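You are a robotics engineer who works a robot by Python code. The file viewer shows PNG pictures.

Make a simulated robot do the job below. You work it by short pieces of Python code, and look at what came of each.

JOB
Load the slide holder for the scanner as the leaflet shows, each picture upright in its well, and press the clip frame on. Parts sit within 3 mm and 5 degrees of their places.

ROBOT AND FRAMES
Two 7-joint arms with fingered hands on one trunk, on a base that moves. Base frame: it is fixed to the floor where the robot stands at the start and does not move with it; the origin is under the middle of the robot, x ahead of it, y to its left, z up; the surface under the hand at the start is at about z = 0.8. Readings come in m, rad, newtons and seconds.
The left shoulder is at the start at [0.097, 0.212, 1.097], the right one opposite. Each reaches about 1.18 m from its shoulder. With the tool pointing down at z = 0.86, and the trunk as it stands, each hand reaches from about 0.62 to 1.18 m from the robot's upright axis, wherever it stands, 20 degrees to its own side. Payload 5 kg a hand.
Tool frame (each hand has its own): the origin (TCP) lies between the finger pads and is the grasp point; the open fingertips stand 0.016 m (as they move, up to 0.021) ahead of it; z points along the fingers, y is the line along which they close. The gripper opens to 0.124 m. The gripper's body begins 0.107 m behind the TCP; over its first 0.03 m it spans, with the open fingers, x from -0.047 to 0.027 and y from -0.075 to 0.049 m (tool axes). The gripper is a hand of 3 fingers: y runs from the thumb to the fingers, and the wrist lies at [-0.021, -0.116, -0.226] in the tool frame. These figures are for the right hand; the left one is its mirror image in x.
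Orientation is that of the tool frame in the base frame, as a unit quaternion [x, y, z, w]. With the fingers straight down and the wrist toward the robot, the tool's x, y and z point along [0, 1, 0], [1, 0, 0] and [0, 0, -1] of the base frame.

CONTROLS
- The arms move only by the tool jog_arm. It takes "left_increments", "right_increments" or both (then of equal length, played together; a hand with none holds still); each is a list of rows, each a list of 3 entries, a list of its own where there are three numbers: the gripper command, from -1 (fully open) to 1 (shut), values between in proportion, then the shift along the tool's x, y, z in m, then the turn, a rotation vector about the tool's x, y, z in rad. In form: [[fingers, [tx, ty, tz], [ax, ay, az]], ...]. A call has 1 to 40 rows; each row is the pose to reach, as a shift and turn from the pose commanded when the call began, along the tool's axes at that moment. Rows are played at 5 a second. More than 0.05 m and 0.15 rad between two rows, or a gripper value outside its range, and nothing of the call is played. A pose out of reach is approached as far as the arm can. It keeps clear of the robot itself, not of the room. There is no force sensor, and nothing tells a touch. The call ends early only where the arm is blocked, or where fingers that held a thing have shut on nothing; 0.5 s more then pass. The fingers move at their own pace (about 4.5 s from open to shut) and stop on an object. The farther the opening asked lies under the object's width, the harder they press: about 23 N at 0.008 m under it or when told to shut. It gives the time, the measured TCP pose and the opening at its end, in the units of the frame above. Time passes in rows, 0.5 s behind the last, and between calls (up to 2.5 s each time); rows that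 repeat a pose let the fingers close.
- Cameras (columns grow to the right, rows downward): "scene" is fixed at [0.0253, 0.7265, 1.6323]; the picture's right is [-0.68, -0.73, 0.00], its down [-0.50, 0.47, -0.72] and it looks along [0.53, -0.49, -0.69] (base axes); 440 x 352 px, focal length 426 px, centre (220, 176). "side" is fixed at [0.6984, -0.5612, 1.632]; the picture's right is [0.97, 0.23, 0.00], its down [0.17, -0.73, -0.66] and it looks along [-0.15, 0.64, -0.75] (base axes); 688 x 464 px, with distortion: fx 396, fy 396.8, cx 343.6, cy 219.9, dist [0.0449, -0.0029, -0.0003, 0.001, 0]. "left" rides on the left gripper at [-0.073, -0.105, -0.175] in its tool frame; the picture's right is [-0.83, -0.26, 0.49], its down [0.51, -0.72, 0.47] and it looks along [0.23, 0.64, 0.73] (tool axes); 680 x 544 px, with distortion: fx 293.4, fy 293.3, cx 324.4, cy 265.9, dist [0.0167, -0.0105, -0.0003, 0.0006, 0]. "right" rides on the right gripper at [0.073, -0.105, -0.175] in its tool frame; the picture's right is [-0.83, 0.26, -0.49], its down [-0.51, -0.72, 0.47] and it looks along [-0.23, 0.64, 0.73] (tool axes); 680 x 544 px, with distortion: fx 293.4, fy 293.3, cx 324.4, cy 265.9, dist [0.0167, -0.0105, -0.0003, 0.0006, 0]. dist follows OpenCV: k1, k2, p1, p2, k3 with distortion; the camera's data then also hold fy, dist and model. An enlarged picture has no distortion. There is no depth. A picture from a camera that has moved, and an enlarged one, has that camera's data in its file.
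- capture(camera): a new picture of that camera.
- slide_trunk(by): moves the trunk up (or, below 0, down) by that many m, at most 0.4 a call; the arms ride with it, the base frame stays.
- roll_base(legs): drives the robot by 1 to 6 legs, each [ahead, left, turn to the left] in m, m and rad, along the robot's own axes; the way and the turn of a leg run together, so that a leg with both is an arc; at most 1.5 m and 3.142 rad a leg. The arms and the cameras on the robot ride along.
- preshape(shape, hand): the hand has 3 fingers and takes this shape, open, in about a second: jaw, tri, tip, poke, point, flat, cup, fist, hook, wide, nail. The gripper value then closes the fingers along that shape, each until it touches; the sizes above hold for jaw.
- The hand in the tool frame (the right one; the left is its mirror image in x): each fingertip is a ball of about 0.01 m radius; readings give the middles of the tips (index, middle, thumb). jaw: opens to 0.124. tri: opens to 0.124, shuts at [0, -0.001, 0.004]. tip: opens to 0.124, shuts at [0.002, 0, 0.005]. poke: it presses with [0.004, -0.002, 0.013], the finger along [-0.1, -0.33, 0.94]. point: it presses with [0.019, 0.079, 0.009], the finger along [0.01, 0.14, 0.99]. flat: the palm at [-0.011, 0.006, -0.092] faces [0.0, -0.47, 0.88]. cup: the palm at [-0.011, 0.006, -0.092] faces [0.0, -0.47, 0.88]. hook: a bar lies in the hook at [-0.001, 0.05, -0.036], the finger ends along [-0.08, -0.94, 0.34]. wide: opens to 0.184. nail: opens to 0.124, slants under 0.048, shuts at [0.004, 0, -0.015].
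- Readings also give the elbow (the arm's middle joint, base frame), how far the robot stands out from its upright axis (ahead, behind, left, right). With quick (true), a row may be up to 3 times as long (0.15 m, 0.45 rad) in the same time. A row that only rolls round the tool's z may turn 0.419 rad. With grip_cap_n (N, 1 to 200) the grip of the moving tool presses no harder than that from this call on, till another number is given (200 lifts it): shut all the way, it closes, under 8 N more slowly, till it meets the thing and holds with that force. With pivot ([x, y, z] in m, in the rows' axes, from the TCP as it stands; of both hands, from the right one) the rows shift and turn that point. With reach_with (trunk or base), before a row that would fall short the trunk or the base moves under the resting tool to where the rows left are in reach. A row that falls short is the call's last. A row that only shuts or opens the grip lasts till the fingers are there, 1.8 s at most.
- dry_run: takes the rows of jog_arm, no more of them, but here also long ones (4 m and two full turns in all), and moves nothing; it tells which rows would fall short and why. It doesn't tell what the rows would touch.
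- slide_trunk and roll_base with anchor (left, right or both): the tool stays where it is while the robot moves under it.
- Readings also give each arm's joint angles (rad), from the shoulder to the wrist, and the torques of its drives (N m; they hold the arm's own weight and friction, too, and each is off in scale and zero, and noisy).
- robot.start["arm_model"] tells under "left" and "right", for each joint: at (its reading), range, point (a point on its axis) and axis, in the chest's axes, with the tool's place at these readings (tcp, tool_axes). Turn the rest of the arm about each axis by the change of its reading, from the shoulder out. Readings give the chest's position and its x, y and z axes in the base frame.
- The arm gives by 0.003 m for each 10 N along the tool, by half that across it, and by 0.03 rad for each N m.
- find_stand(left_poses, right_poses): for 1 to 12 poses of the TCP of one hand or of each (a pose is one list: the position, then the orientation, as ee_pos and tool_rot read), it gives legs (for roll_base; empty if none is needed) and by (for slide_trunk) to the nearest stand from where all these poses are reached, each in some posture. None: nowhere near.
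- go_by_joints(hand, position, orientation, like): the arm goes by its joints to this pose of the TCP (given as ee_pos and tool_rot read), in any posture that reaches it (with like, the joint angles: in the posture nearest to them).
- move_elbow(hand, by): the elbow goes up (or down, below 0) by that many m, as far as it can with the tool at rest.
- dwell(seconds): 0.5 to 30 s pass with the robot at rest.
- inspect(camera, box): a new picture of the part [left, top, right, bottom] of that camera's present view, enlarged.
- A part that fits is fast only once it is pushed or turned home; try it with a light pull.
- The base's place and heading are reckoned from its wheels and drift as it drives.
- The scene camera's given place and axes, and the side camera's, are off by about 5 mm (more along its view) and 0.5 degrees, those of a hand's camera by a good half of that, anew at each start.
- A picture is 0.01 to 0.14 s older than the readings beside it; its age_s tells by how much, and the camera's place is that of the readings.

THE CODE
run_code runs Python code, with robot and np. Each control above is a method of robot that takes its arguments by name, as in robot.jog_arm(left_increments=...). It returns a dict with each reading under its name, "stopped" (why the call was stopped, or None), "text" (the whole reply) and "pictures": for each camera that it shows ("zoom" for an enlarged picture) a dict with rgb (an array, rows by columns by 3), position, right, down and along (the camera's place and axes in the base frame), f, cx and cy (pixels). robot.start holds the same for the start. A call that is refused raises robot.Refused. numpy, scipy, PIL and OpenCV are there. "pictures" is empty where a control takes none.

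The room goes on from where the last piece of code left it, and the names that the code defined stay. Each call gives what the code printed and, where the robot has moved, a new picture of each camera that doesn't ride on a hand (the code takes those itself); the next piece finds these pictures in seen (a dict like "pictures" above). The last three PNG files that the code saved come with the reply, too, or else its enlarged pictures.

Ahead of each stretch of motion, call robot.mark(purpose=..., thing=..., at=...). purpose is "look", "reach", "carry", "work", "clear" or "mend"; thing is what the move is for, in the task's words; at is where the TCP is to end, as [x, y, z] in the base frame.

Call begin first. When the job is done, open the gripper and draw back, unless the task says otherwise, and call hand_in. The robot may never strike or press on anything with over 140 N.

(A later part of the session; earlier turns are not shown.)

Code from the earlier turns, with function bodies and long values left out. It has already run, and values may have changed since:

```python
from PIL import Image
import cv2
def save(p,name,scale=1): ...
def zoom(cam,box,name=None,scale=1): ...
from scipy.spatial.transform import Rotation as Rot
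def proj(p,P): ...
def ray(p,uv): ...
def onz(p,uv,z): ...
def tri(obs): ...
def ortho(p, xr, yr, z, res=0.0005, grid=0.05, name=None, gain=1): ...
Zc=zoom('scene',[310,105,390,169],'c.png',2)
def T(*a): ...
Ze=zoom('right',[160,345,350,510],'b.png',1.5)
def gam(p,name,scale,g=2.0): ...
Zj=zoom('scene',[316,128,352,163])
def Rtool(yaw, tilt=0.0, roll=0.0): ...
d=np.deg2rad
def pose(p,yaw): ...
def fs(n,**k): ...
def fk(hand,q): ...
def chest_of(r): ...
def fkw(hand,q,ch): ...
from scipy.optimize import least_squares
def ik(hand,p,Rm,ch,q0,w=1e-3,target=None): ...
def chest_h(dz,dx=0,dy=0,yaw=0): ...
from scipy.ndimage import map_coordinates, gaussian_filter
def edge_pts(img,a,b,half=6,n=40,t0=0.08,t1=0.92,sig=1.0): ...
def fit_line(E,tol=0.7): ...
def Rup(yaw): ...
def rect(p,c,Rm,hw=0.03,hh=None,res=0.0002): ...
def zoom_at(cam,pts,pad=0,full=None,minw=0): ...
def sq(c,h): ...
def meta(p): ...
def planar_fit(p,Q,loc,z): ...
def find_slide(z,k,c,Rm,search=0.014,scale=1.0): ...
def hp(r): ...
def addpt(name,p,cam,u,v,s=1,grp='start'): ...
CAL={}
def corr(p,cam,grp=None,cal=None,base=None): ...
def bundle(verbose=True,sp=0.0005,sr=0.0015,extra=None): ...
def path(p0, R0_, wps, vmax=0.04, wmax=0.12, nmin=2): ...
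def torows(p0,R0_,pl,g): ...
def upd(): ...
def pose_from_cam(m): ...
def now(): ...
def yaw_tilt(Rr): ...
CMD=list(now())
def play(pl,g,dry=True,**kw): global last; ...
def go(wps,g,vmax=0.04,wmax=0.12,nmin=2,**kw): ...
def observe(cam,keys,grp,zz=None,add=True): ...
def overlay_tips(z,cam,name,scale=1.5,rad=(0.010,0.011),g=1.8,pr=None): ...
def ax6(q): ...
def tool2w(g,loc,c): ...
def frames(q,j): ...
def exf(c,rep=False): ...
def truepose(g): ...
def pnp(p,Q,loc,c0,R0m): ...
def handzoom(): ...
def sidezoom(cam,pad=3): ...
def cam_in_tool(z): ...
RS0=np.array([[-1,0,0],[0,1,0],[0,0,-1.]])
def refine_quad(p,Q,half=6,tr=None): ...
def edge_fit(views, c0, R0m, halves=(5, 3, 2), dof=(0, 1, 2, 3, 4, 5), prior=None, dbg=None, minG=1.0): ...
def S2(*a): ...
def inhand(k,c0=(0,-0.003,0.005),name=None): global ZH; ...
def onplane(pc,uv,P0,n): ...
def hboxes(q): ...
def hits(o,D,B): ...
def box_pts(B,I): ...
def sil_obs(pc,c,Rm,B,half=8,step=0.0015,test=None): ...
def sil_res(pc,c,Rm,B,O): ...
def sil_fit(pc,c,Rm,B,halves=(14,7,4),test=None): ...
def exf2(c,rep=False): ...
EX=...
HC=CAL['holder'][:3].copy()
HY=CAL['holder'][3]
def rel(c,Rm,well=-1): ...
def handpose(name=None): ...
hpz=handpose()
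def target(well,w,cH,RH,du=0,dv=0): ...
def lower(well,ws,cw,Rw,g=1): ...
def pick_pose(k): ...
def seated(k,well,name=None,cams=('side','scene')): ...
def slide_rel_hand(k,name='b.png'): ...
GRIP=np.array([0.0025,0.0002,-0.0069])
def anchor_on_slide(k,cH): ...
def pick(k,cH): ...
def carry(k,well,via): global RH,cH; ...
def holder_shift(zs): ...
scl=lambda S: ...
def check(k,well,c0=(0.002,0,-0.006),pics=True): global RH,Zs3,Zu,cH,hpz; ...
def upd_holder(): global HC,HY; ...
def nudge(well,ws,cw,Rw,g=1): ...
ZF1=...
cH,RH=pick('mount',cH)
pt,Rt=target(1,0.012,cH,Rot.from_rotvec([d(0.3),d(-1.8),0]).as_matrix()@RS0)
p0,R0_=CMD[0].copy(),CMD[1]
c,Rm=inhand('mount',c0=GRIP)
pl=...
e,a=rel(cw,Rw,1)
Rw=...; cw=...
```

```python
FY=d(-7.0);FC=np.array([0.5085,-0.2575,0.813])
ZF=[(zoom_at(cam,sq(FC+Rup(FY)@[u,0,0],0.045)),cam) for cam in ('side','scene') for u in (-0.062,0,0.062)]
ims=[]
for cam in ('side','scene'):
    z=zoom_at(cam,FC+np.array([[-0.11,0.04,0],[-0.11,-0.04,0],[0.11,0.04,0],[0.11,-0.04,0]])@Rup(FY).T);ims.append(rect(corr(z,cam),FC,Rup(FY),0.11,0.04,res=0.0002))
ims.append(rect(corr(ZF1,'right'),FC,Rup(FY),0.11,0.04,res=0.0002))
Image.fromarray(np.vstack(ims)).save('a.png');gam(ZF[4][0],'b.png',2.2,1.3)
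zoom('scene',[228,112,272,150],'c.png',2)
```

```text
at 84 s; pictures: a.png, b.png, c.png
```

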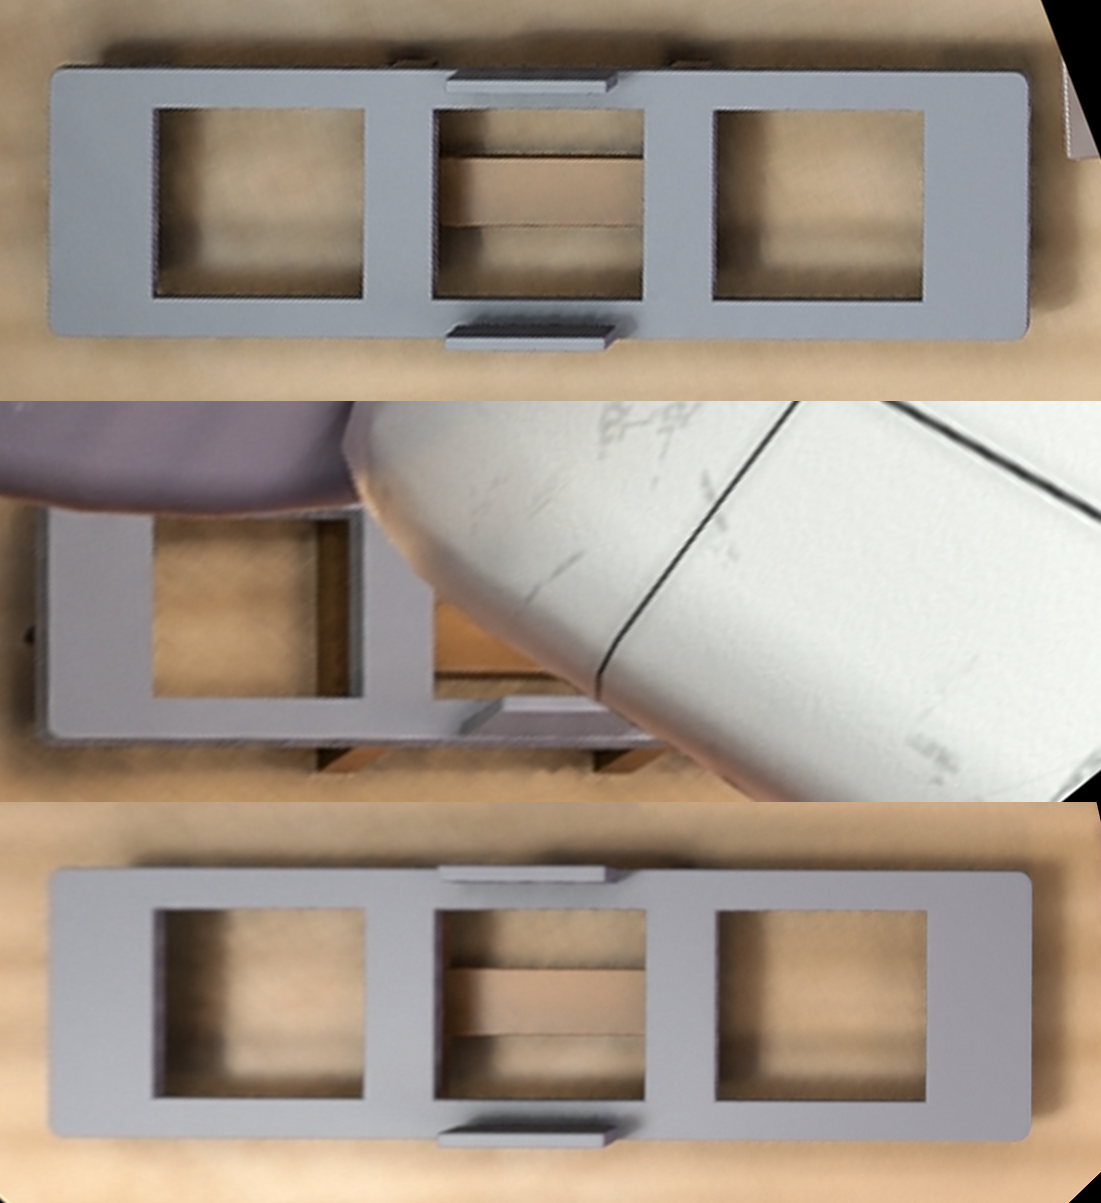

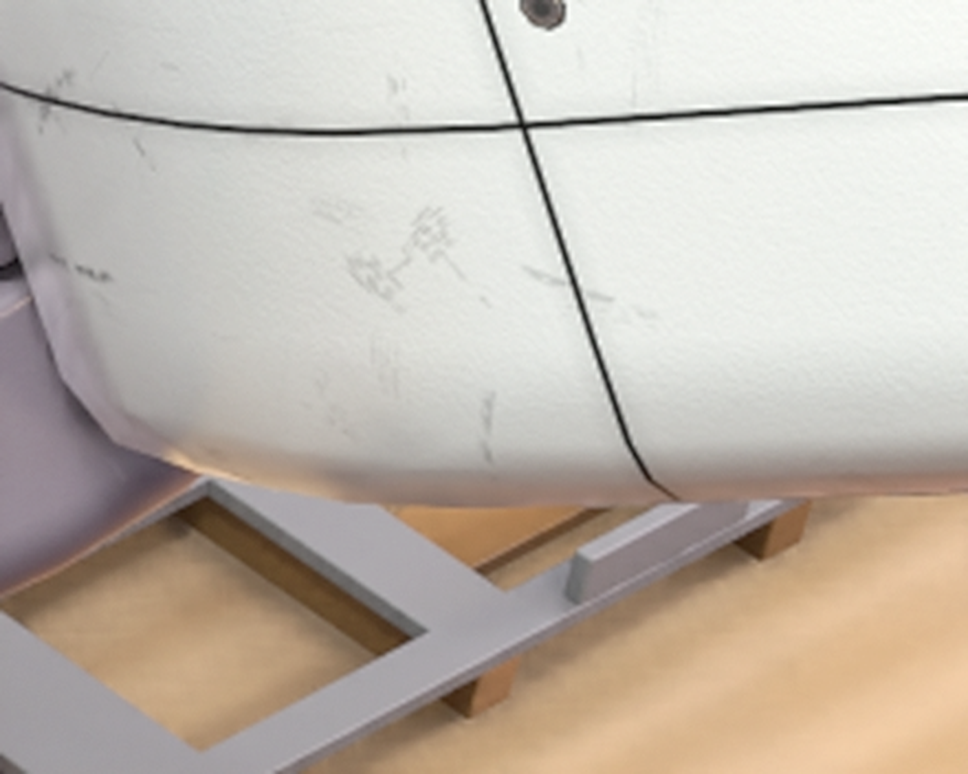

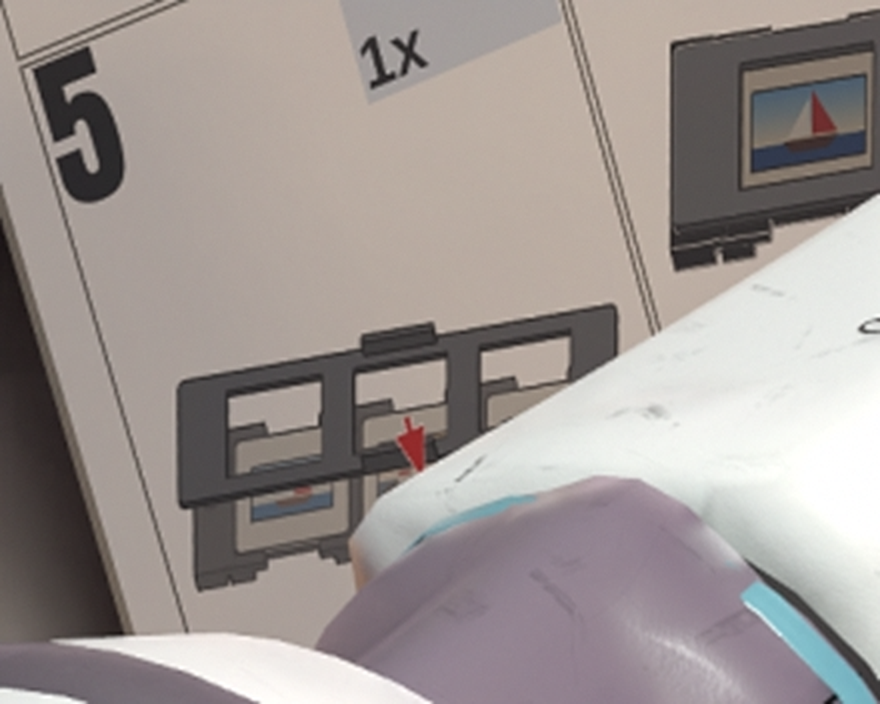

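```python
FC=FC+Rup(FY)@[-0.0022,-0.0008,0];FY=FY-d(0.2)
CMD[0],CMD[1]=hpz;p0=CMD[0].copy();R0_=CMD[1]
robot.mark(purpose='clear',thing='mountain slide',at=[float(x) for x in p0+[0,-0.02,0.07]])
r=play([(p0,R0_)],0.22)
assert r['right_width']>0.0465
r=play([(p0+[0,y,z],R0_) for y,z in ((0,0.004),(0,0.013),(-0.003,0.032),(-0.012,0.056),(-0.02,0.07))],0.22)
FG=np.array([-0.0035,0,0.0042+0.0045])
Rg=Rtool(FY);pg=FC-Rg.apply(FG)
robot.mark(purpose='reach',thing='clip frame',at=[float(x) for x in pg])
r=robot.preshape(shape='jaw',hand='right');last=r;print(r['right_width'],r['right_fingertips'])
r=go([((0.525,0.1,0.905),Rg),(pg+[0,0.035,0.06],Rg),(pg+[0,0,0.028],Rg)],-0.065)
upd_holder();seated('boat',-1);seated('light',0);seated('mount',1)
z=zoom_at('scene',HC+np.array([[-0.11,0.04,0],[-0.11,-0.04,0],[0.11,0.04,0],[0.11,-0.04,0]])@Rup(HY).T);gam(z,'a.png',2,1.4)
f=observe('right',['tree','house'],'f1');save(f,'b.png',1.5)
Zu=sidezoom('scene',15);overlay_tips(Zu,'scene','c.png',2,g=1.2)
```

```text
rows 1 stopped None t 84.7
 cmd [0.5503 0.5003 0.8046] (np.float64(-6.4), array([-0.16,  1.53])) 
 cam [0.5512 0.5003 0.8043] (np.float64(-6.41), array([-0.15,  1.42])) 
 read [0.5513, 0.4984, 0.8022] w 0.0484 [[0.0029, 0.0337, -0.0147], [-0.0131, -0.0048, -0.058], [0.0025, -0.0359, -0.0156]]
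 q [1.414, 0.164, -1.585, 1.714, 0.403, -1.682, 1.805] tq [32.18, -5.62, 11.28, 6.02, -1.0, -0.33, 0.28] elbow [0.4608, 0.0409, 1.0539] L elbow [-0.2752, 0.6424, 0.9485] chest [0.0002, 0.2301, 1.3042]
rows 5 stopped None t 86.2
 cmd [0.5503 0.4803 0.8746] (np.float64(-6.4), array([-0.16,  1.53])) 
 cam [0.552  0.4798 0.8737] (np.float64(-6.38), array([-0.14,  1.63])) 
 read [0.5521, 0.4789, 0.8728] w 0.0484 [[0.0029, 0.0337, -0.0147], [-0.0138, -0.004, -0.0569], [0.0025, -0.0359, -0.0156]]
 q [1.482, 0.211, -1.529, 1.833, 0.48, -1.772, 1.787] tq [33.45, -4.93, 11.5, 5.29, -1.05, -0.34, 0.26] elbow [0.4811, 0.0247, 1.0869] L elbow [-0.2752, 0.6424, 0.9485] chest [0.0003, 0.2303, 1.3038]
0.1141 [[0.0082, 0.0693, 0.0044], [-0.0158, 0.0633, 0.0058], [0.0024, -0.0705, 0.0034]]
rows 21 stopped None t 91.9
 cmd [ 0.5084 -0.2517  0.8497] (np.float64(-7.2), array([0., 0.])) 
 cam [ 0.508  -0.2527  0.8439] (np.float64(-7.26), array([ 0.24, -0.02])) 
 read [0.5071, -0.2529, 0.8447] w 0.0663 [[0.0071, 0.0423, 0.005], [-0.0164, 0.0435, 0.0054], [0.0, -0.0441, 0.0046]]
 q [1.342, 1.745, -1.62, 2.161, 0.494, -0.651, 1.335] tq [8.94, 21.06, 10.23, 2.29, -0.69, 0.1, 0.34] elbow [0.0868, -0.4564, 1.3223] L elbow [-0.2764, 0.6409, 0.9466] chest [-0.0002, 0.2296, 1.3048]
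holder shift mm,mrad [ 0.02 -0.01 -0.16] [120, 105, 82, 122]
holder shift mm,mrad [ 0.   -0.   -0.01] [120, 106, 83, 122]
holder [0.5572 0.5596 0.8104] -6.33
boat in well (array([0.54, 0.26, 0.53]), array([-0.14,  0.02,  0.04])) [ 0.05 -0.12 -0.21 -0.1   0.24  0.06 -0.08 -0.02  0.02  0.06 -0.23 -0.36]
light in well (array([ 0.41, -0.48,  0.52]), array([-0.08,  0.01,  0.03])) [-0.02 -0.1  -0.07 -0.06  0.04 -0.03 -0.03 -0.14 -0.09 -0.01 -0.13 -0.21]
mount in well (array([ 0.56, -0.27,  0.59]), array([-0.14,  0.01,  0.03])) [-0.06 -0.03  0.04  0.   -0.09 -0.12  0.02 -0.18 -0.1  -0.03 -0.03 -0.1 ]
right tree [ 0.6008 -0.087   0.8162] -7.19 0.9886 0.05 [40, 37, 40, 35] 0.98 True
right house [ 0.5951 -0.1631  0.8162] 173.81 0.9892 0.05 [40, 38, 40, 37] 0.99 True
at 92 s; pictures: scene, side, a.png, b.png, c.png
```

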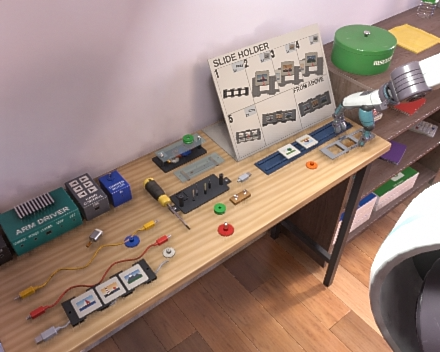

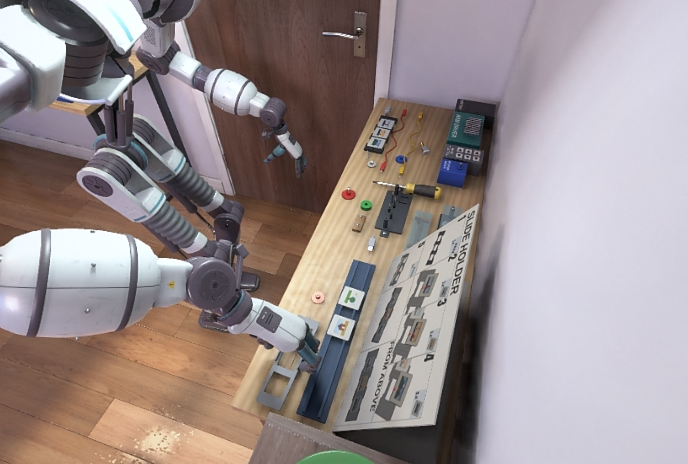

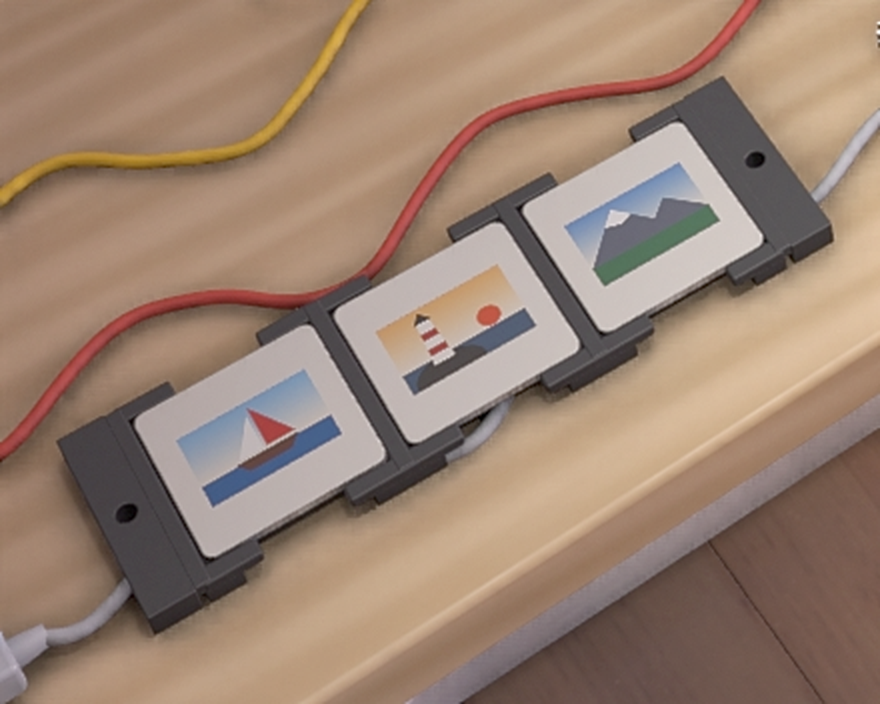

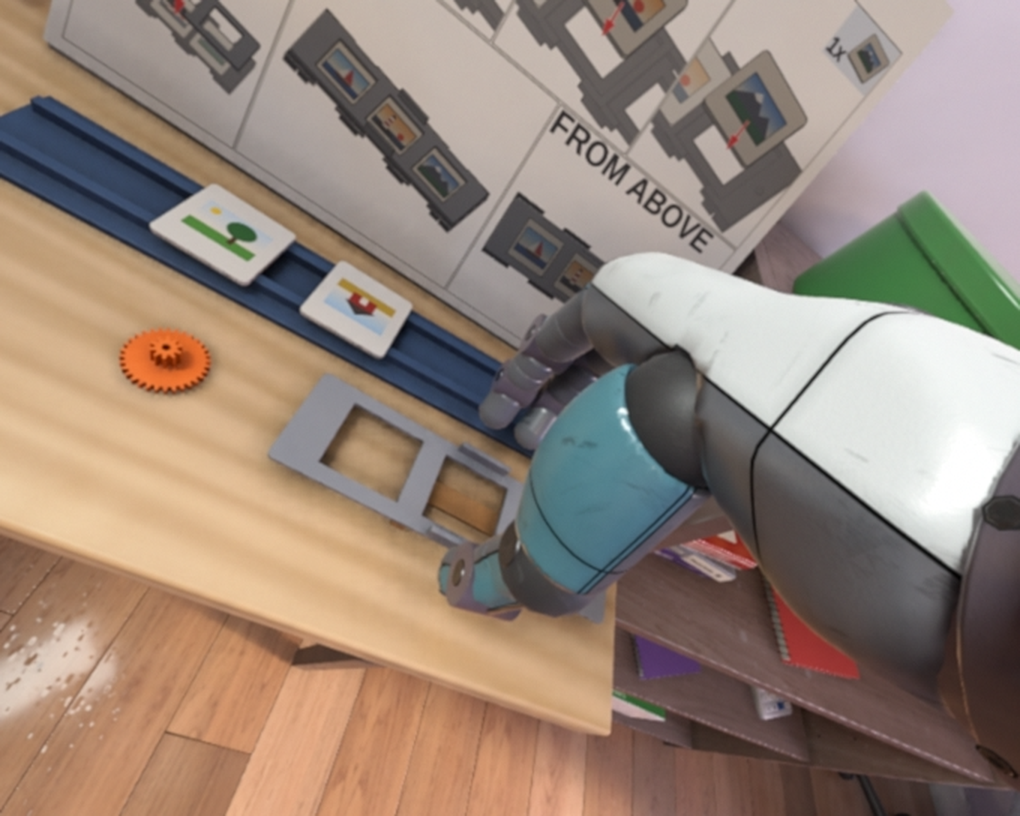

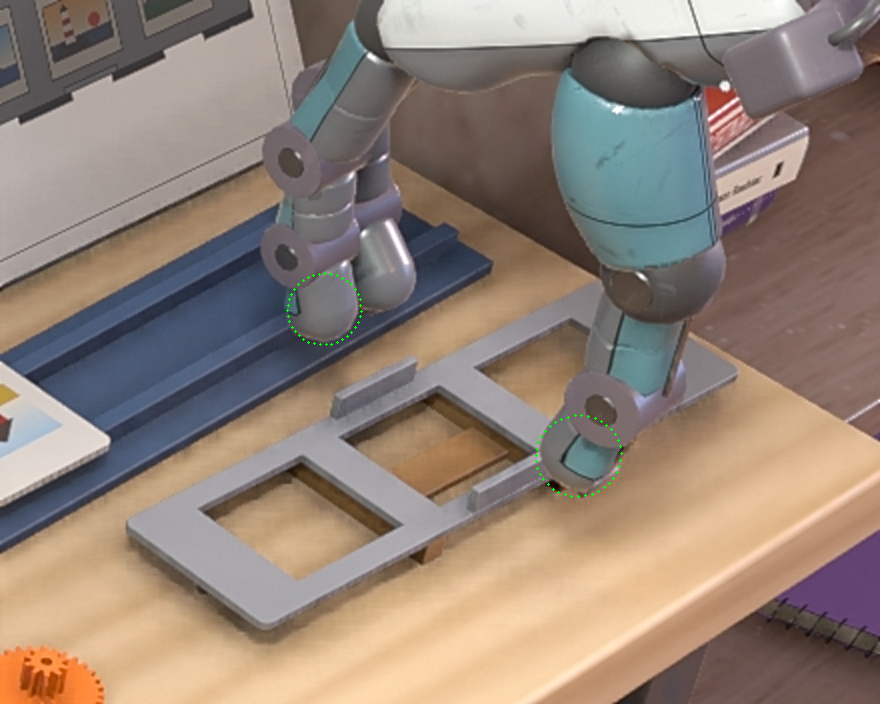

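```python
FPAR0=np.array([98,27,2.5,21,19,56,16,2.6,7.0])/1e3
def fboxes(q):
    L,W,t,wu,wv,P,tl,tt,th=q;B=[]
    for s in (1,-1):
        def add(u0,u1,v0,v1,w0,w1): B.append([min(u0,u1),max(u0,u1),min(v0,v1),max(v0,v1),w0,w1])
        add(s*(P+wu),s*L,-W,W,-t,0);add(s*wu,s*(P-wu),-wv,wv,-t,0);add(-P-wu,P+wu,s*wv,s*W,-t,0);add(-tl,tl,s*(W-tt),s*W,0,th)
    return np.array(B).reshape(-1,3,2)
ftest=lambda a,b:(a[0]-a[2])<14 and (b[0]-b[2])>(a[0]-a[2])+20
full=robot.capture(camera='right')['pictures']['right']
ZF2=[zoom_at('right',sq(FC+Rup(FY)@[u,0,0],0.042),full=corr(full,'right')) for u in (-0.062,0)]
FV=[]
for z,cam,g in [(ZF[0][0],'side',None),(ZF[1][0],'side',None),(ZF[2][0],'side',None),(Zc,'scene',None),(Zj,'scene',None),(ZF1,'right','m1'),(Ze,'right','start'),(ZF2[0],'right','f1'),(ZF2[1],'right','f1')]:
    c,Rm,O,e=sil_fit(corr(z,cam,g),FC,Rup(FY),fboxes(FPAR0),test=ftest);print(cam,g,c,Rot.from_matrix(Rm).as_euler('zyx',degrees=True).round(2),len(O),np.median(np.abs(e)).round(5))
    FV.append((meta(z),cam,g,O))
def exf3(c):
    res=[exf2(c)];B=fboxes(c['fpar']);h=c['frame']
    for m,cam,g,O in FV: res.append(sil_res(corr(m,cam,g,c),h[:3],Rup(h[3]),B,O)/0.00025)
    return np.concatenate(res)
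EX3=(dict(EX[0],fpar=(FPAR0,np.full(9,0.001)),frame=(np.r_[FC,FY],None)),exf3)
CAL_OLD=dict(CAL)
_=bundle(False,sp=0.0007,extra=EX3)
for k in ('scene','side','right','scale','zs','fpar','frame','hpar','holder',('hp','f1'),('p','holeL'),('p','holeR')): print(k,CAL[k],CAL_OLD.get(k))
print((CAL['fpar']*1000).round(2),(CAL['hpar']*1000).round(2))
```

```text
side None [ 0.5073 -0.2538  0.8099] [-97.34  -0.02   0.27] 272 5e-05
side None [ 0.5076 -0.2543  0.8111] [-97.28   0.21   0.17] 356 7e-05
side None [ 0.5077 -0.2543  0.8112] [-97.42   0.12   0.6 ] 328 6e-05
scene None [ 0.5082 -0.2547  0.8132] [-97.13   0.45   0.15] 595 0.0001
scene None [ 0.5081 -0.2553  0.8128] [-97.3    0.28  -0.05] 333 4e-05
right m1 [ 0.5084 -0.2557  0.8139] [-97.21   0.26  -0.09] 626 8e-05
right start [ 0.5083 -0.2551  0.8128] [-97.19   0.23   0.19] 550 7e-05
right f1 [ 0.5085 -0.2554  0.8114] [-97.28   0.46  -0.12] 312 3e-05
right f1 [ 0.5086 -0.2554  0.8112] [-97.31   0.22  -0.18] 288 4e-05
cost 969.6553544526837 5535
scene [-0.0047  0.0078  0.0002  0.0098  0.001  -0.0093] [-0.0058  0.006   0.0005  0.0079  0.0021 -0.0104]
side [ 0.0042 -0.0069  0.0084  0.0018 -0.0069 -0.0025] [ 0.0052 -0.0072  0.008   0.0016 -0.0081 -0.0015]
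right [-0.0019  0.0027  0.0014 -0.0072  0.0019 -0.0047] [-0.0015  0.0028  0.0015 -0.0085  0.0006 -0.0048]
scale [0.9973] [0.9977]
zs [0.8164] [0.8162]
fpar [0.0978 0.0269 0.0025 0.021  0.019  0.0559 0.0157 0.0027 0.0079] None
frame [ 0.5085 -0.255   0.8131 -0.1258] None
hpar [0.0992 0.0865 0.0309 0.0086 0.0308 0.0256 0.0561 0.0122 0.0029 0.0181 0.0162 0.0229] [0.0991 0.0864 0.0309 0.0085 0.0308 0.0256 0.056  0.0122 0.0029 0.0181 0.0162 0.0229]
holder [ 0.5583  0.5597  0.8104 -0.1084] [ 0.558   0.5596  0.8104 -0.1085]
('hp', 'f1') [-0.     -0.      0.0012 -0.0003 -0.0016 -0.0006] None
('p', 'holeL') [0.5682 0.6513 0.8108] [0.5679 0.6511 0.8107]
('p', 'holeR') [0.5483 0.468  0.8108] [0.548  0.4679 0.8108]
[97.77 26.87  2.52 20.96 18.98 55.89 15.75  2.75  7.93] [99.15 86.48 30.93  8.56 30.81 25.56 56.07 12.18  2.92 18.06 16.17 22.87]
at 92 s; pictures: 568_zoom.png, 569_zoom.png
```

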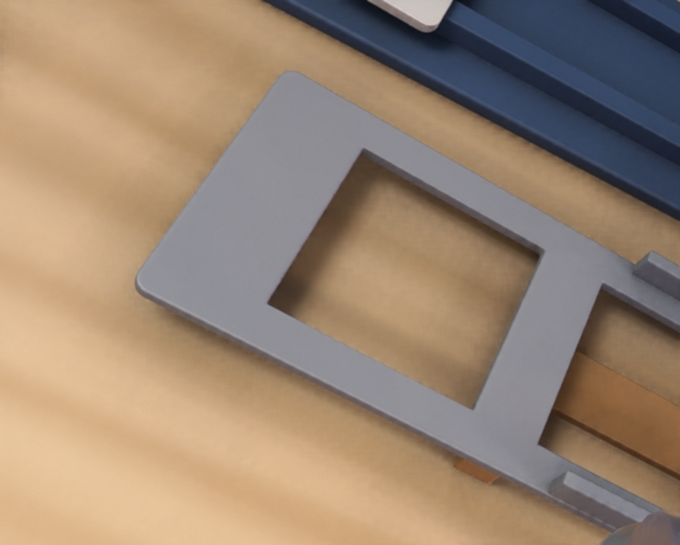

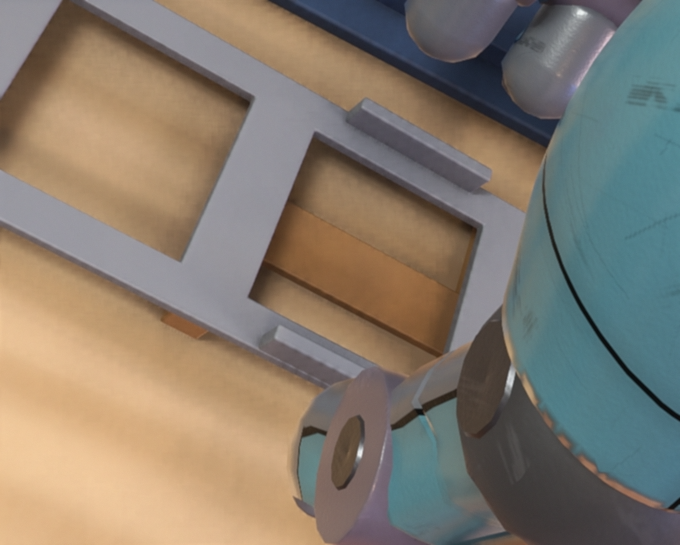

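```python
upd();sc=CAL['scale'][0];HPAR=CAL['hpar'].copy();HB=hboxes(HPAR);HC[2]=CAL['holder'][2];upd_holder()
FPAR=CAL['fpar'].copy();FB=fboxes(FPAR);FC=CAL['frame'][:3].copy();FY=CAL['frame'][3]
FG=np.array([-0.004,-0.001,0.0098]);Rg=Rtool(FY);pg=FC-Rg.apply(FG)
CMD[0],CMD[1]=truepose('f1')
r=play([(pg+[0,0,z],Rg) for z in (0.018,0.011,0.005,0.002,0)],-0.065)
def multi_sil(pcs,c,Rm,B,test,halves=(16,9,5,3),sp=0.004,sr=0.03):
    for h in halves:
        Os=[sil_obs(pc,c,Rm,B,h,test=test) for pc in pcs]
        f=lambda x:np.r_[np.concatenate([sil_res(pc,c+x[:3],Rot.from_rotvec(x[3:]).as_matrix()@Rm,B,O) for pc,O in zip(pcs,Os) if len(O)])/(0.00005*h),x[:3]/sp,x[3:]/sr]
        s=least_squares(f,np.zeros(6),x_scale=0.001,loss='cauchy');x=s.x;c=c+x[:3];Rm=Rot.from_rotvec(x[3:]).as_matrix()@Rm
    return c,Rm,[len(O) for O in Os],round(np.median(np.abs(s.fun))*0.05*h,3)
def draw_boxes(pc,c,Rm,B,name,scale=1.5,g=1.5):
    im=cv2.resize((255*(pc['rgb']/255.)**(1/g)).astype(np.uint8),None,fx=scale,fy=scale,interpolation=cv2.INTER_CUBIC)
    L,W,t,wu,wv,P=FPAR[:6]
    for u0,hu,hv in ((0,L,W),(-P,wu,wv),(0,wu,wv),(P,wu,wv)):
        C_=np.array([[u0-hu,-hv,0],[u0+hu,-hv,0],[u0+hu,hv,0],[u0-hu,hv,0]])
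        for i in range(4):
            for tt in np.linspace(0,1,int(np.linalg.norm(C_[i]-C_[i-1])/0.005)):
                uv=(proj(pc,c+Rm@(C_[i]*tt+C_[i-1]*(1-tt)))+0.5)*scale-0.5;cv2.circle(im,(int(round(uv[0])),int(round(uv[1]))),1,(0,255,0),-1)
    Image.fromarray(im).save(name)
def frame_inhand(c0,R0m=RS0,test=ftest,name='b.png',halves=(24,12,5,3)):
    global ZFH
    full=cam_in_tool(robot.capture(camera='right')['pictures']['right'])
    ZFH=[zoom_at('right',sq(np.array(c0)+[x,0,0],0.042),full=full) for x in (0.062,0,-0.065)]
    pcs=[cam_in_tool(z) for z in ZFH];c,Rm,n,e=multi_sil(pcs,np.array(c0,float),R0m,FB,test,halves)
    print('frame in hand',c,np.rad2deg(Rot.from_matrix(Rm@RS0.T).as_rotvec()).round(2),n,e)
    if name: draw_boxes(pcs[1],c,Rm,FB,name)
    return c,Rm
cF,RF=frame_inhand(FG);err=cF-FG;print(err);assert np.abs(err).max()<0.003
CMD[1]=now()[1];CMD[0]=FC-CMD[1].apply(cF)
if np.abs(err).max()>0.001: r=play([(pg,Rg)]*3,[-0.065,1,1],grip_cap_n=5)
else: r=play([(CMD[0].copy(),CMD[1])]*2,[1,1],grip_cap_n=5)
cF,RF=frame_inhand(FG)
Zu=sidezoom('scene',15);gam(Zu,'c.png',2,1.2)
```

```text
holder shift mm,mrad [0.32 0.1  0.21] [119, 107, 82, 123]
holder shift mm,mrad [0.   0.01 0.01] [120, 106, 82, 121]
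holder [0.5576 0.5597 0.8104] -6.31
rows 5 stopped None t 93.2
 cmd [ 0.51   -0.2512  0.8229] (np.float64(-7.21), array([0., 0.])) 
 cam [ 0.5088 -0.2517  0.8238] (np.float64(-7.38), array([ 0.13, -0.19])) 
 read [0.5102, -0.2508, 0.8233] w 0.0663 [[0.0071, 0.0423, 0.005], [-0.0164, 0.0435, 0.0054], [0.0, -0.0441, 0.0046]]
 q [1.328, 1.712, -1.644, 2.135, 0.431, -0.642, 1.391] tq [9.04, 21.21, 10.02, 1.79, -0.6, 0.2, 0.3] elbow [0.097, -0.4532, 1.3126] L elbow [-0.2764, 0.6409, 0.9466] chest [0.0, 0.2297, 1.3048]
frame in hand [-0.0042 -0.0012  0.0111] [-0.11  0.09 -0.15] [322, 272, 105] 0.036
[-0.0002 -0.0002  0.0013]
rows 3 stopped None t 94.7
 cmd [ 0.51   -0.2512  0.8229] (np.float64(-7.21), array([0., 0.])) 
 cam [ 0.5103 -0.2511  0.8216] (np.float64(-6.94), array([-0.2 ,  0.37])) 
 read [0.5101, -0.2525, 0.8228] w 0.0499 [[0.0077, 0.0342, 0.0055], [-0.0158, 0.0334, 0.0047], [-0.0006, -0.0372, 0.0041]]
 q [1.326, 1.714, -1.648, 2.129, 0.421, -0.621, 1.395] tq [9.26, 21.52, 9.61, 2.42, -0.54, -0.03, 0.39] elbow [0.094, -0.4548, 1.312] L elbow [-0.2764, 0.6409, 0.9466] chest [0.0, 0.2296, 1.3048]
frame in hand [-0.0036 -0.0017  0.0098] [ 0.23 -0.    0.07] [306, 243, 94] 0.03
at 95 s; pictures: scene, side, b.png, c.png
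```

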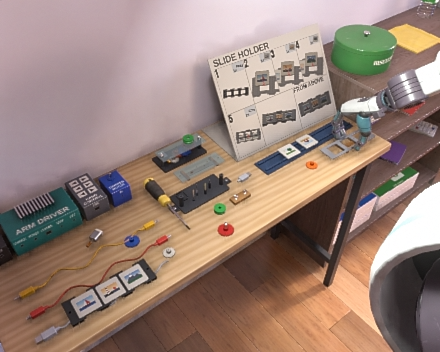

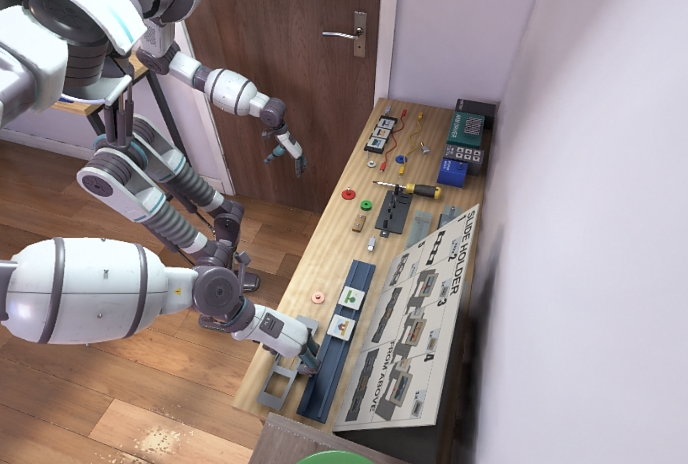

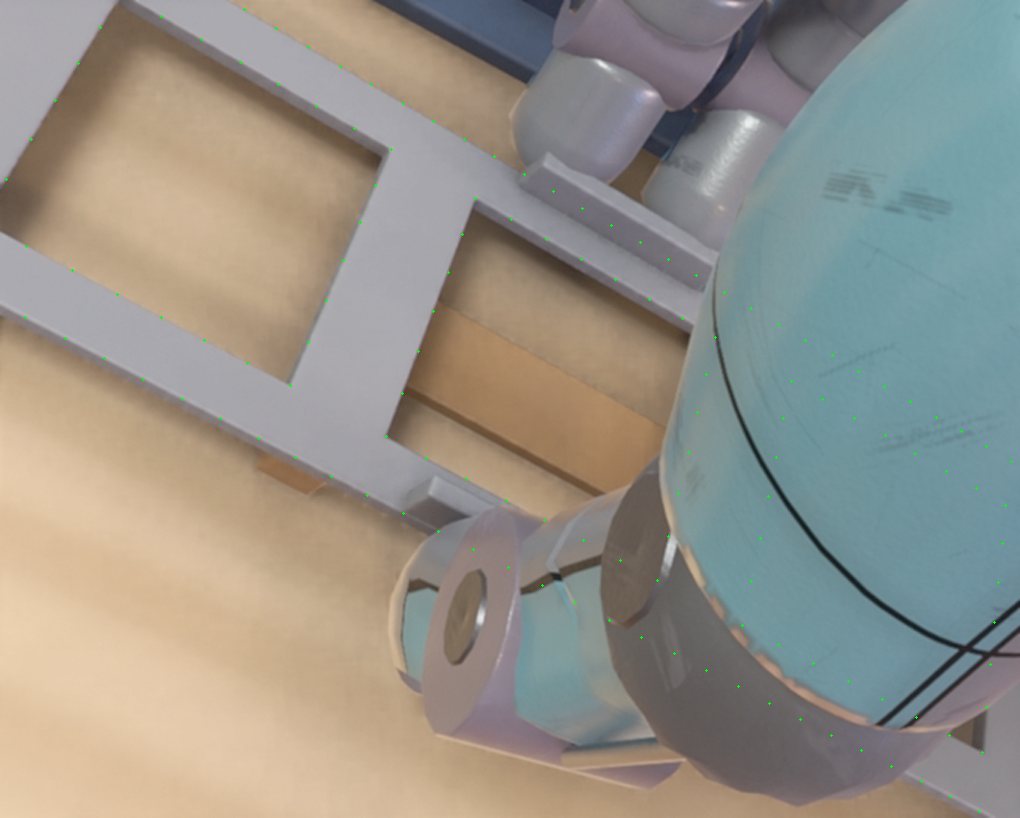

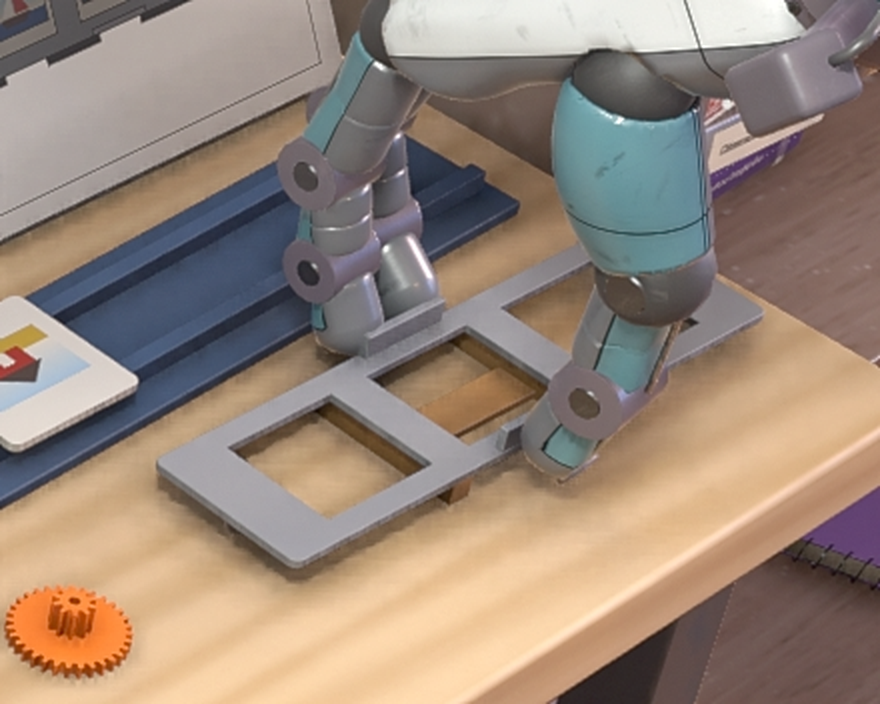

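```python
pt,Rt=target(0,0.024,cF,RF)
robot.mark(purpose='carry',thing='clip frame',at=[float(x) for x in pt-[0,0,0.021]])
p0,R0_=CMD[0].copy(),CMD[1]
play([(p0+[0,0,z],R0_) for z in (0.003,0.009,0.018)],1)
c,Rm=frame_inhand(cF,RF);assert np.abs(c-cF).max()<0.0015
cF,RF=c,Rm;pt,Rt=target(0,0.024,cF,RF)
p,Rr=now();zp=zoom_at('scene',sq(p+Rr.apply(cF+RF@[-0.09,0,-0.004]),0.025));gam(zp,'a.png',2,1.6)
pl=path(CMD[0],CMD[1],[(p0+[0.002,0.03,0.06],R0_),((0.54,0.16,0.9),Rt),(pt+[0,-0.03,0.04],Rt),(pt+[0,0,0.014],Rt)],vmax=0.035)+[(pt+[0,0,z],Rt) for z in (0.007,0.0025,0)]
play(pl,1)
f=robot.capture(camera='right')['pictures']['right'];save(f,'b.png',1.5)
z=zoom_at('side',HC+np.array([[-0.11,0.05,0.03],[-0.11,-0.05,0.03],[0.11,0.05,0],[0.11,-0.05,0]])@Rup(HY).T);gam(z,'c.png',1.5,1.5)
```

```text
rows 3 stopped None t 95.8
 cmd [ 0.51   -0.2512  0.8409] (np.float64(-7.21), array([0., 0.])) 
 cam [ 0.511  -0.2526  0.8416] (np.float64(-6.77), array([-0.2 ,  0.24])) 
 read [0.5106, -0.2532, 0.8405] w 0.0495 [[0.008, 0.0334, 0.0047], [-0.0158, 0.0334, 0.0047], [-0.0006, -0.0372, 0.0041]]
 q [1.326, 1.738, -1.613, 2.15, 0.476, -0.634, 1.346] tq [8.37, 22.49, 9.76, 2.02, -0.47, 0.16, 0.33] elbow [0.0874, -0.4533, 1.3231] L elbow [-0.2764, 0.6409, 0.9466] chest [0.0, 0.2297, 1.3048]
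frame in hand [-0.0033 -0.0019  0.0099] [0.2  1.55 0.12] [246, 213, 109] 0.023
rows 30 stopped None t 102.3
 cmd [0.5598 0.5631 0.8443] (np.float64(-6.19), array([-0.2 , -1.55])) 
 cam [0.5565 0.5617 0.8482] (np.float64(-5.86), array([-0.52, -1.35])) 
 read [0.5565, 0.5621, 0.8481] w 0.0481 [[0.008, 0.0334, 0.0047], [-0.0157, 0.0328, 0.0051], [0.0008, -0.0371, 0.0043]]
 q [1.48, 0.017, -1.555, 1.587, 0.466, -1.747, 1.747] tq [33.4, -8.73, 11.86, 5.44, -1.07, -0.21, 0.28] elbow [0.4695, 0.1166, 1.0808] L elbow [-0.2764, 0.6409, 0.9466] chest [-0.0001, 0.2297, 1.3048]
at 102 s; pictures: scene, side, a.png, b.png, c.png
```

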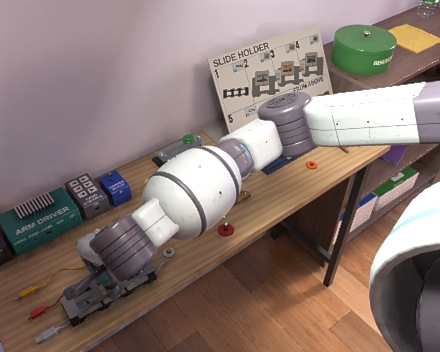

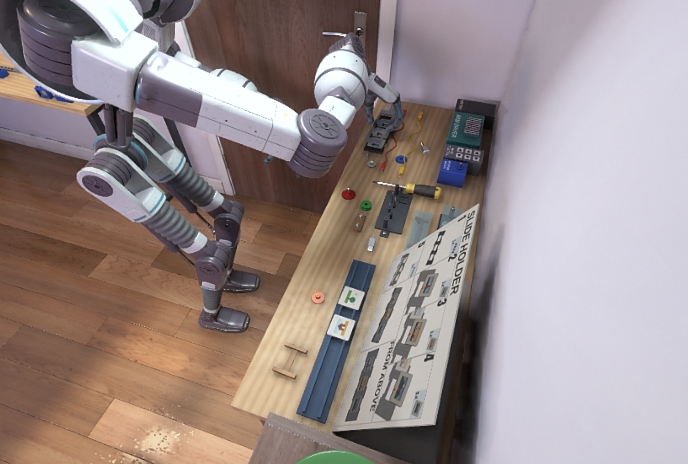

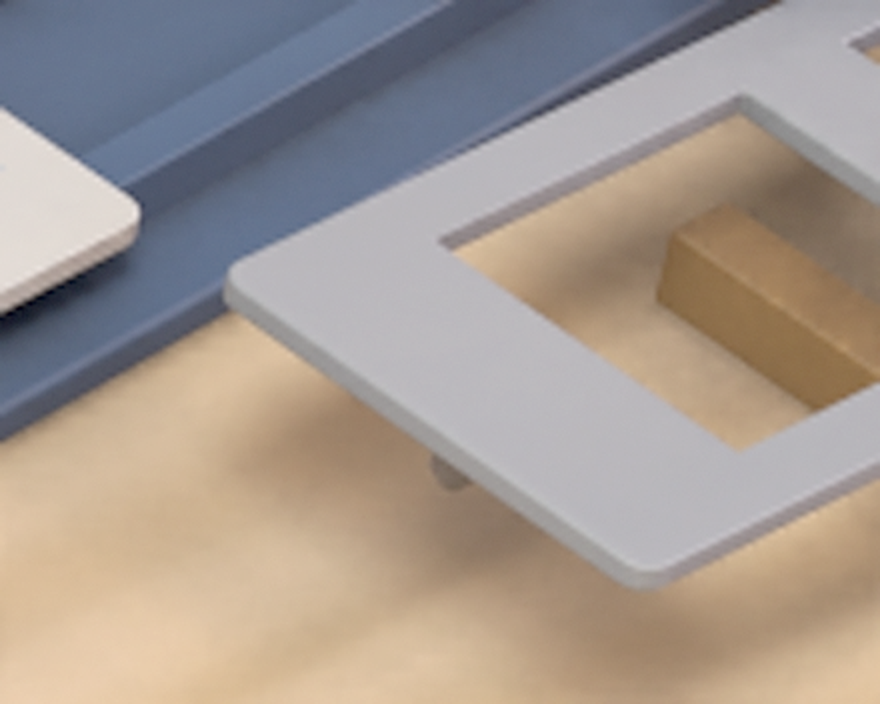

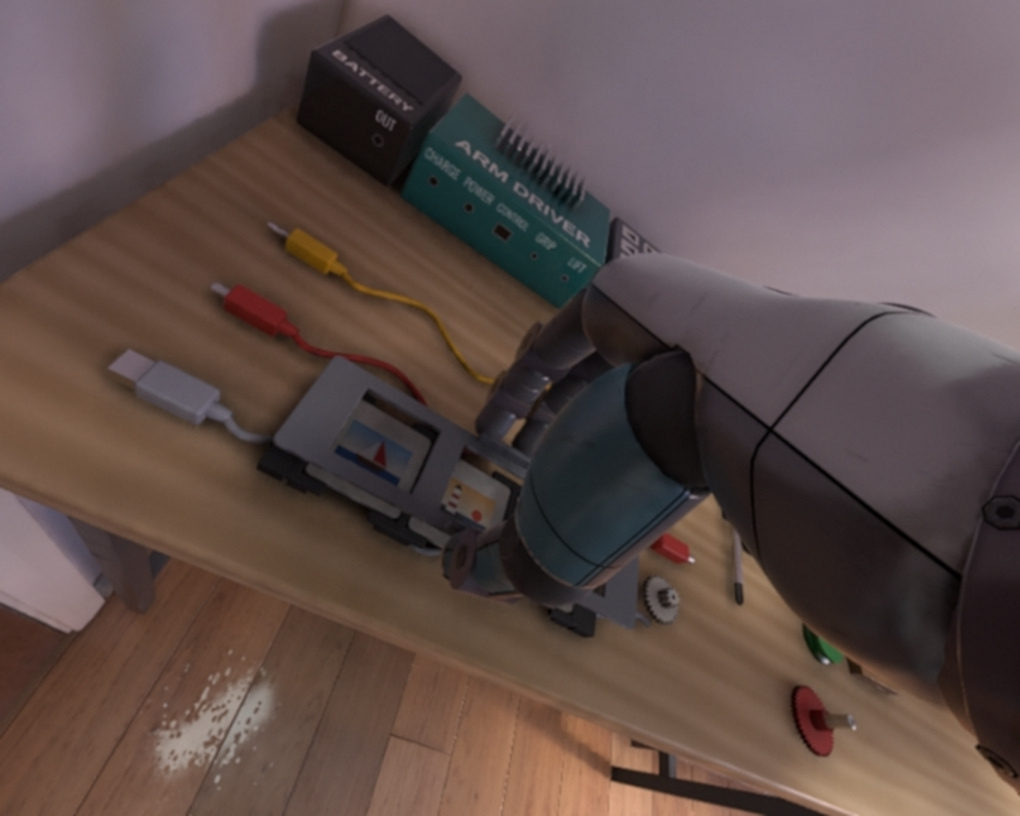

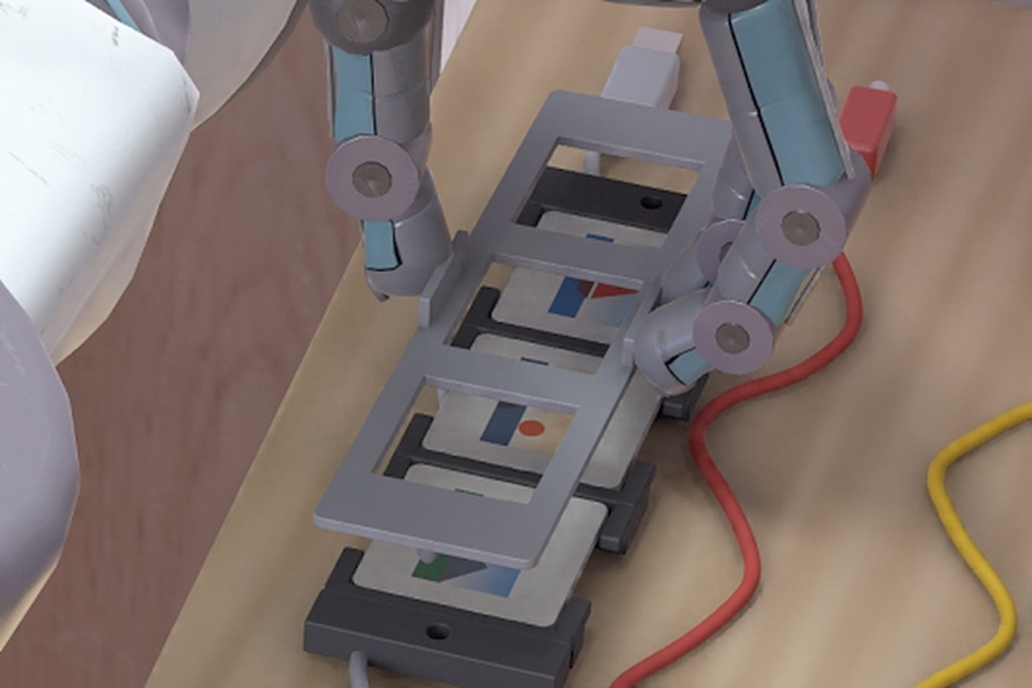

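```python
def sil_geom(pc,c,Rm,B,step=0.0015):
    I=[]
    for bi,b in enumerate(B):
        for ax in range(3):
            n=int((b[ax,1]-b[ax,0]-0.001)/step);o=[k for k in range(3) if k!=ax]
            for i in (0,1):
                for j in (0,1):
                    for t in (np.arange(n)+1)/(n+1):
                        fr=[0,0,0];fr[ax]=t;fr[o[0]]=i;fr[o[1]]=j;I.append([bi]+fr+[ax])
    I=np.array(I);X=box_pts(B,I);o=Rm.T@(pc['position']-c);T_=np.eye(3)[I[:,4].astype(int)]
    N=np.cross(X-o,T_);N/=np.linalg.norm(N,axis=1)[:,None]
    h=lambda k,t=0:hits(o,X+k*N+t*T_-o,B)
    fr=lambda s:~(h(s*2e-5)|h(s*6e-4)|h(s*1.2e-3)|h(s*4e-4,7e-4)|h(s*4e-4,-7e-4))
    f1,f2=fr(1),fr(-1);keep=(f1^f2)&~((np.abs(X[:,0])>0.0945)&(np.abs(X[:,1])>0.0235));N[f2]*=-1;I,X,N,T_=I[keep],X[keep],N[keep],T_[keep]
    uv=proj(pc,c+X@Rm.T);tu=proj(pc,c+(X+1e-4*T_)@Rm.T)-uv;tu/=np.linalg.norm(tu,axis=1)[:,None];nu=np.stack([-tu[:,1],tu[:,0]],1)
    nu*=np.sign(((proj(pc,c+(X+1e-4*N)@Rm.T)-uv)*nu).sum(1))[:,None];return I,uv,nu
sil_obs0=sil_obs
def sil_obs(pc,c,Rm,B,half=8,step=0.0015,test=None):
    if test!='any': return sil_obs0(pc,c,Rm,B,half,step,test)
    I,uv,nu=sil_geom(pc,c,Rm,B);img=pc['rgb'].astype(float);Hh,Ww=img.shape[:2];s=np.arange(-half-4,half+4.01,0.25);out=[]
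    for k in range(len(I)):
        if not(half+5<uv[k,0]<Ww-half-5 and half+5<uv[k,1]<Hh-half-5): continue
        P=uv[k]+s[:,None]*nu[k];pr=gaussian_filter(np.stack([map_coordinates(img[...,c_],[P[:,1],P[:,0]],order=1) for c_ in range(3)],-1),(2.5,0),mode='nearest')
        g=np.linalg.norm(np.gradient(np.c_[pr,2*(pr[:,0]-pr[:,2])],axis=0),axis=1);i=16+int(np.argmax(g[16:-16]))
        if i==16 or i==len(s)-17: continue
        a_,b_=pr[i-12],pr[i+12]
        if not(-25<a_[0]-a_[2]<14 and np.linalg.norm(a_-b_)>20): continue
        dd=0.5*(g[i-1]-g[i+1])/(g[i-1]-2*g[i]+g[i+1]-1e-9);out.append(np.r_[I[k],uv[k]+(s[i]+0.25*dd)*nu[k],nu[k]])
    return np.array(out)
def toworld(z,hp_):
    zt=cam_in_tool(z);zw=dict(zt);zw.update(position=hp_[0]+hp_[1].apply(zt['position']),**{a:hp_[1].apply(zt[a]) for a in ('right','down','along')});return zw
def pins(c,Rm):
    for s_,n in ((-1,'L'),(1,'R')): print('  pin',n,((Rup(HY).T@(c+Rm@[s_*0.092,0,-0.0025]-HC)-[s_*0.092,0,0])*1000).round(2),'(u,v,gap under plate)')
def fcheck(halves=(30,14,6,3)):
    global cF,RF,hpz,ZE
    cF,RF=frame_inhand(cF,RF,name=None,halves=halves);cF,RF,n,e=multi_sil([cam_in_tool(z) for z in ZFH],cF,RF,FB,'any',(4,3));print('   ',cF,np.rad2deg(Rot.from_matrix(RF@RS0.T).as_rotvec()).round(2),n,e)
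    hpz=handpose();cw=hpz[0]+hpz[1].apply(cF);Rw=hpz[1].as_matrix()@RF;print('hand: frame rel',rel(cw,Rw,0))
    ZE=[(zoom_at(cam,sq(0.5*(cw+HC)+Rw@[u,0,0],0.045)),cam) for cam in ('side','scene') for u in (-0.068,0.068)]
    pcs=[corr(z,cam) for z,cam in ZE]
    c2,R2,n,e=multi_sil(pcs,cw,Rw,FB,'any',(8,4,3));print('fixed: frame rel',rel(c2,R2,0),n,e)
    c2,R2,n,e=multi_sil(pcs+[toworld(z,hpz) for z in ZFH],c2,R2,FB,'any',(5,3));print('all: frame rel',rel(c2,R2,0),n,e);pins(c2,R2)
    draw_boxes(pcs[1],c2,R2,FB,'a.png');draw_boxes(pcs[2],c2,R2,FB,'b.png',2);draw_boxes(toworld(ZFH[0],hpz),c2,R2,FB,'c.png')
    return c2,R2
cw,Rw=fcheck()
```

```text
frame in hand [-0.0033  0.0002  0.0111] [ 5.53 -0.42  0.92] [152, 118, 56] 0.143
    [-0.0034  0.0004  0.0114] [ 5.56 -0.4   0.94] [184, 176, 78] 0.143
handpose [0.5567 0.5633 0.8493] (np.float64(-5.83), array([-0.56, -1.17])) corr [ 0.11  1.62  1.02  3.14 -1.03  0.47] [49, 51] med 0.06
hand: frame rel (array([ 0.06, -0.79, 27.54]), array([-4.98, -1.58, -0.53]))
fixed: frame rel (array([ 0.55, -3.28, 27.83]), array([ 0.83, -1.79, -0.22])) [278, 272, 171, 123] 0.061
all: frame rel (array([ 0.09, -3.14, 28.16]), array([ 1.02, -1.71, -0.27])) [279, 267, 173, 123, 268, 260, 118] 0.09
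  pin L [ 0.21 -2.64 22.92] (u,v,gap under plate)
  pin R [ 0.12 -3.56 28.41] (u,v,gap under plate)
at 102 s; pictures: a.png, b.png, c.png
```

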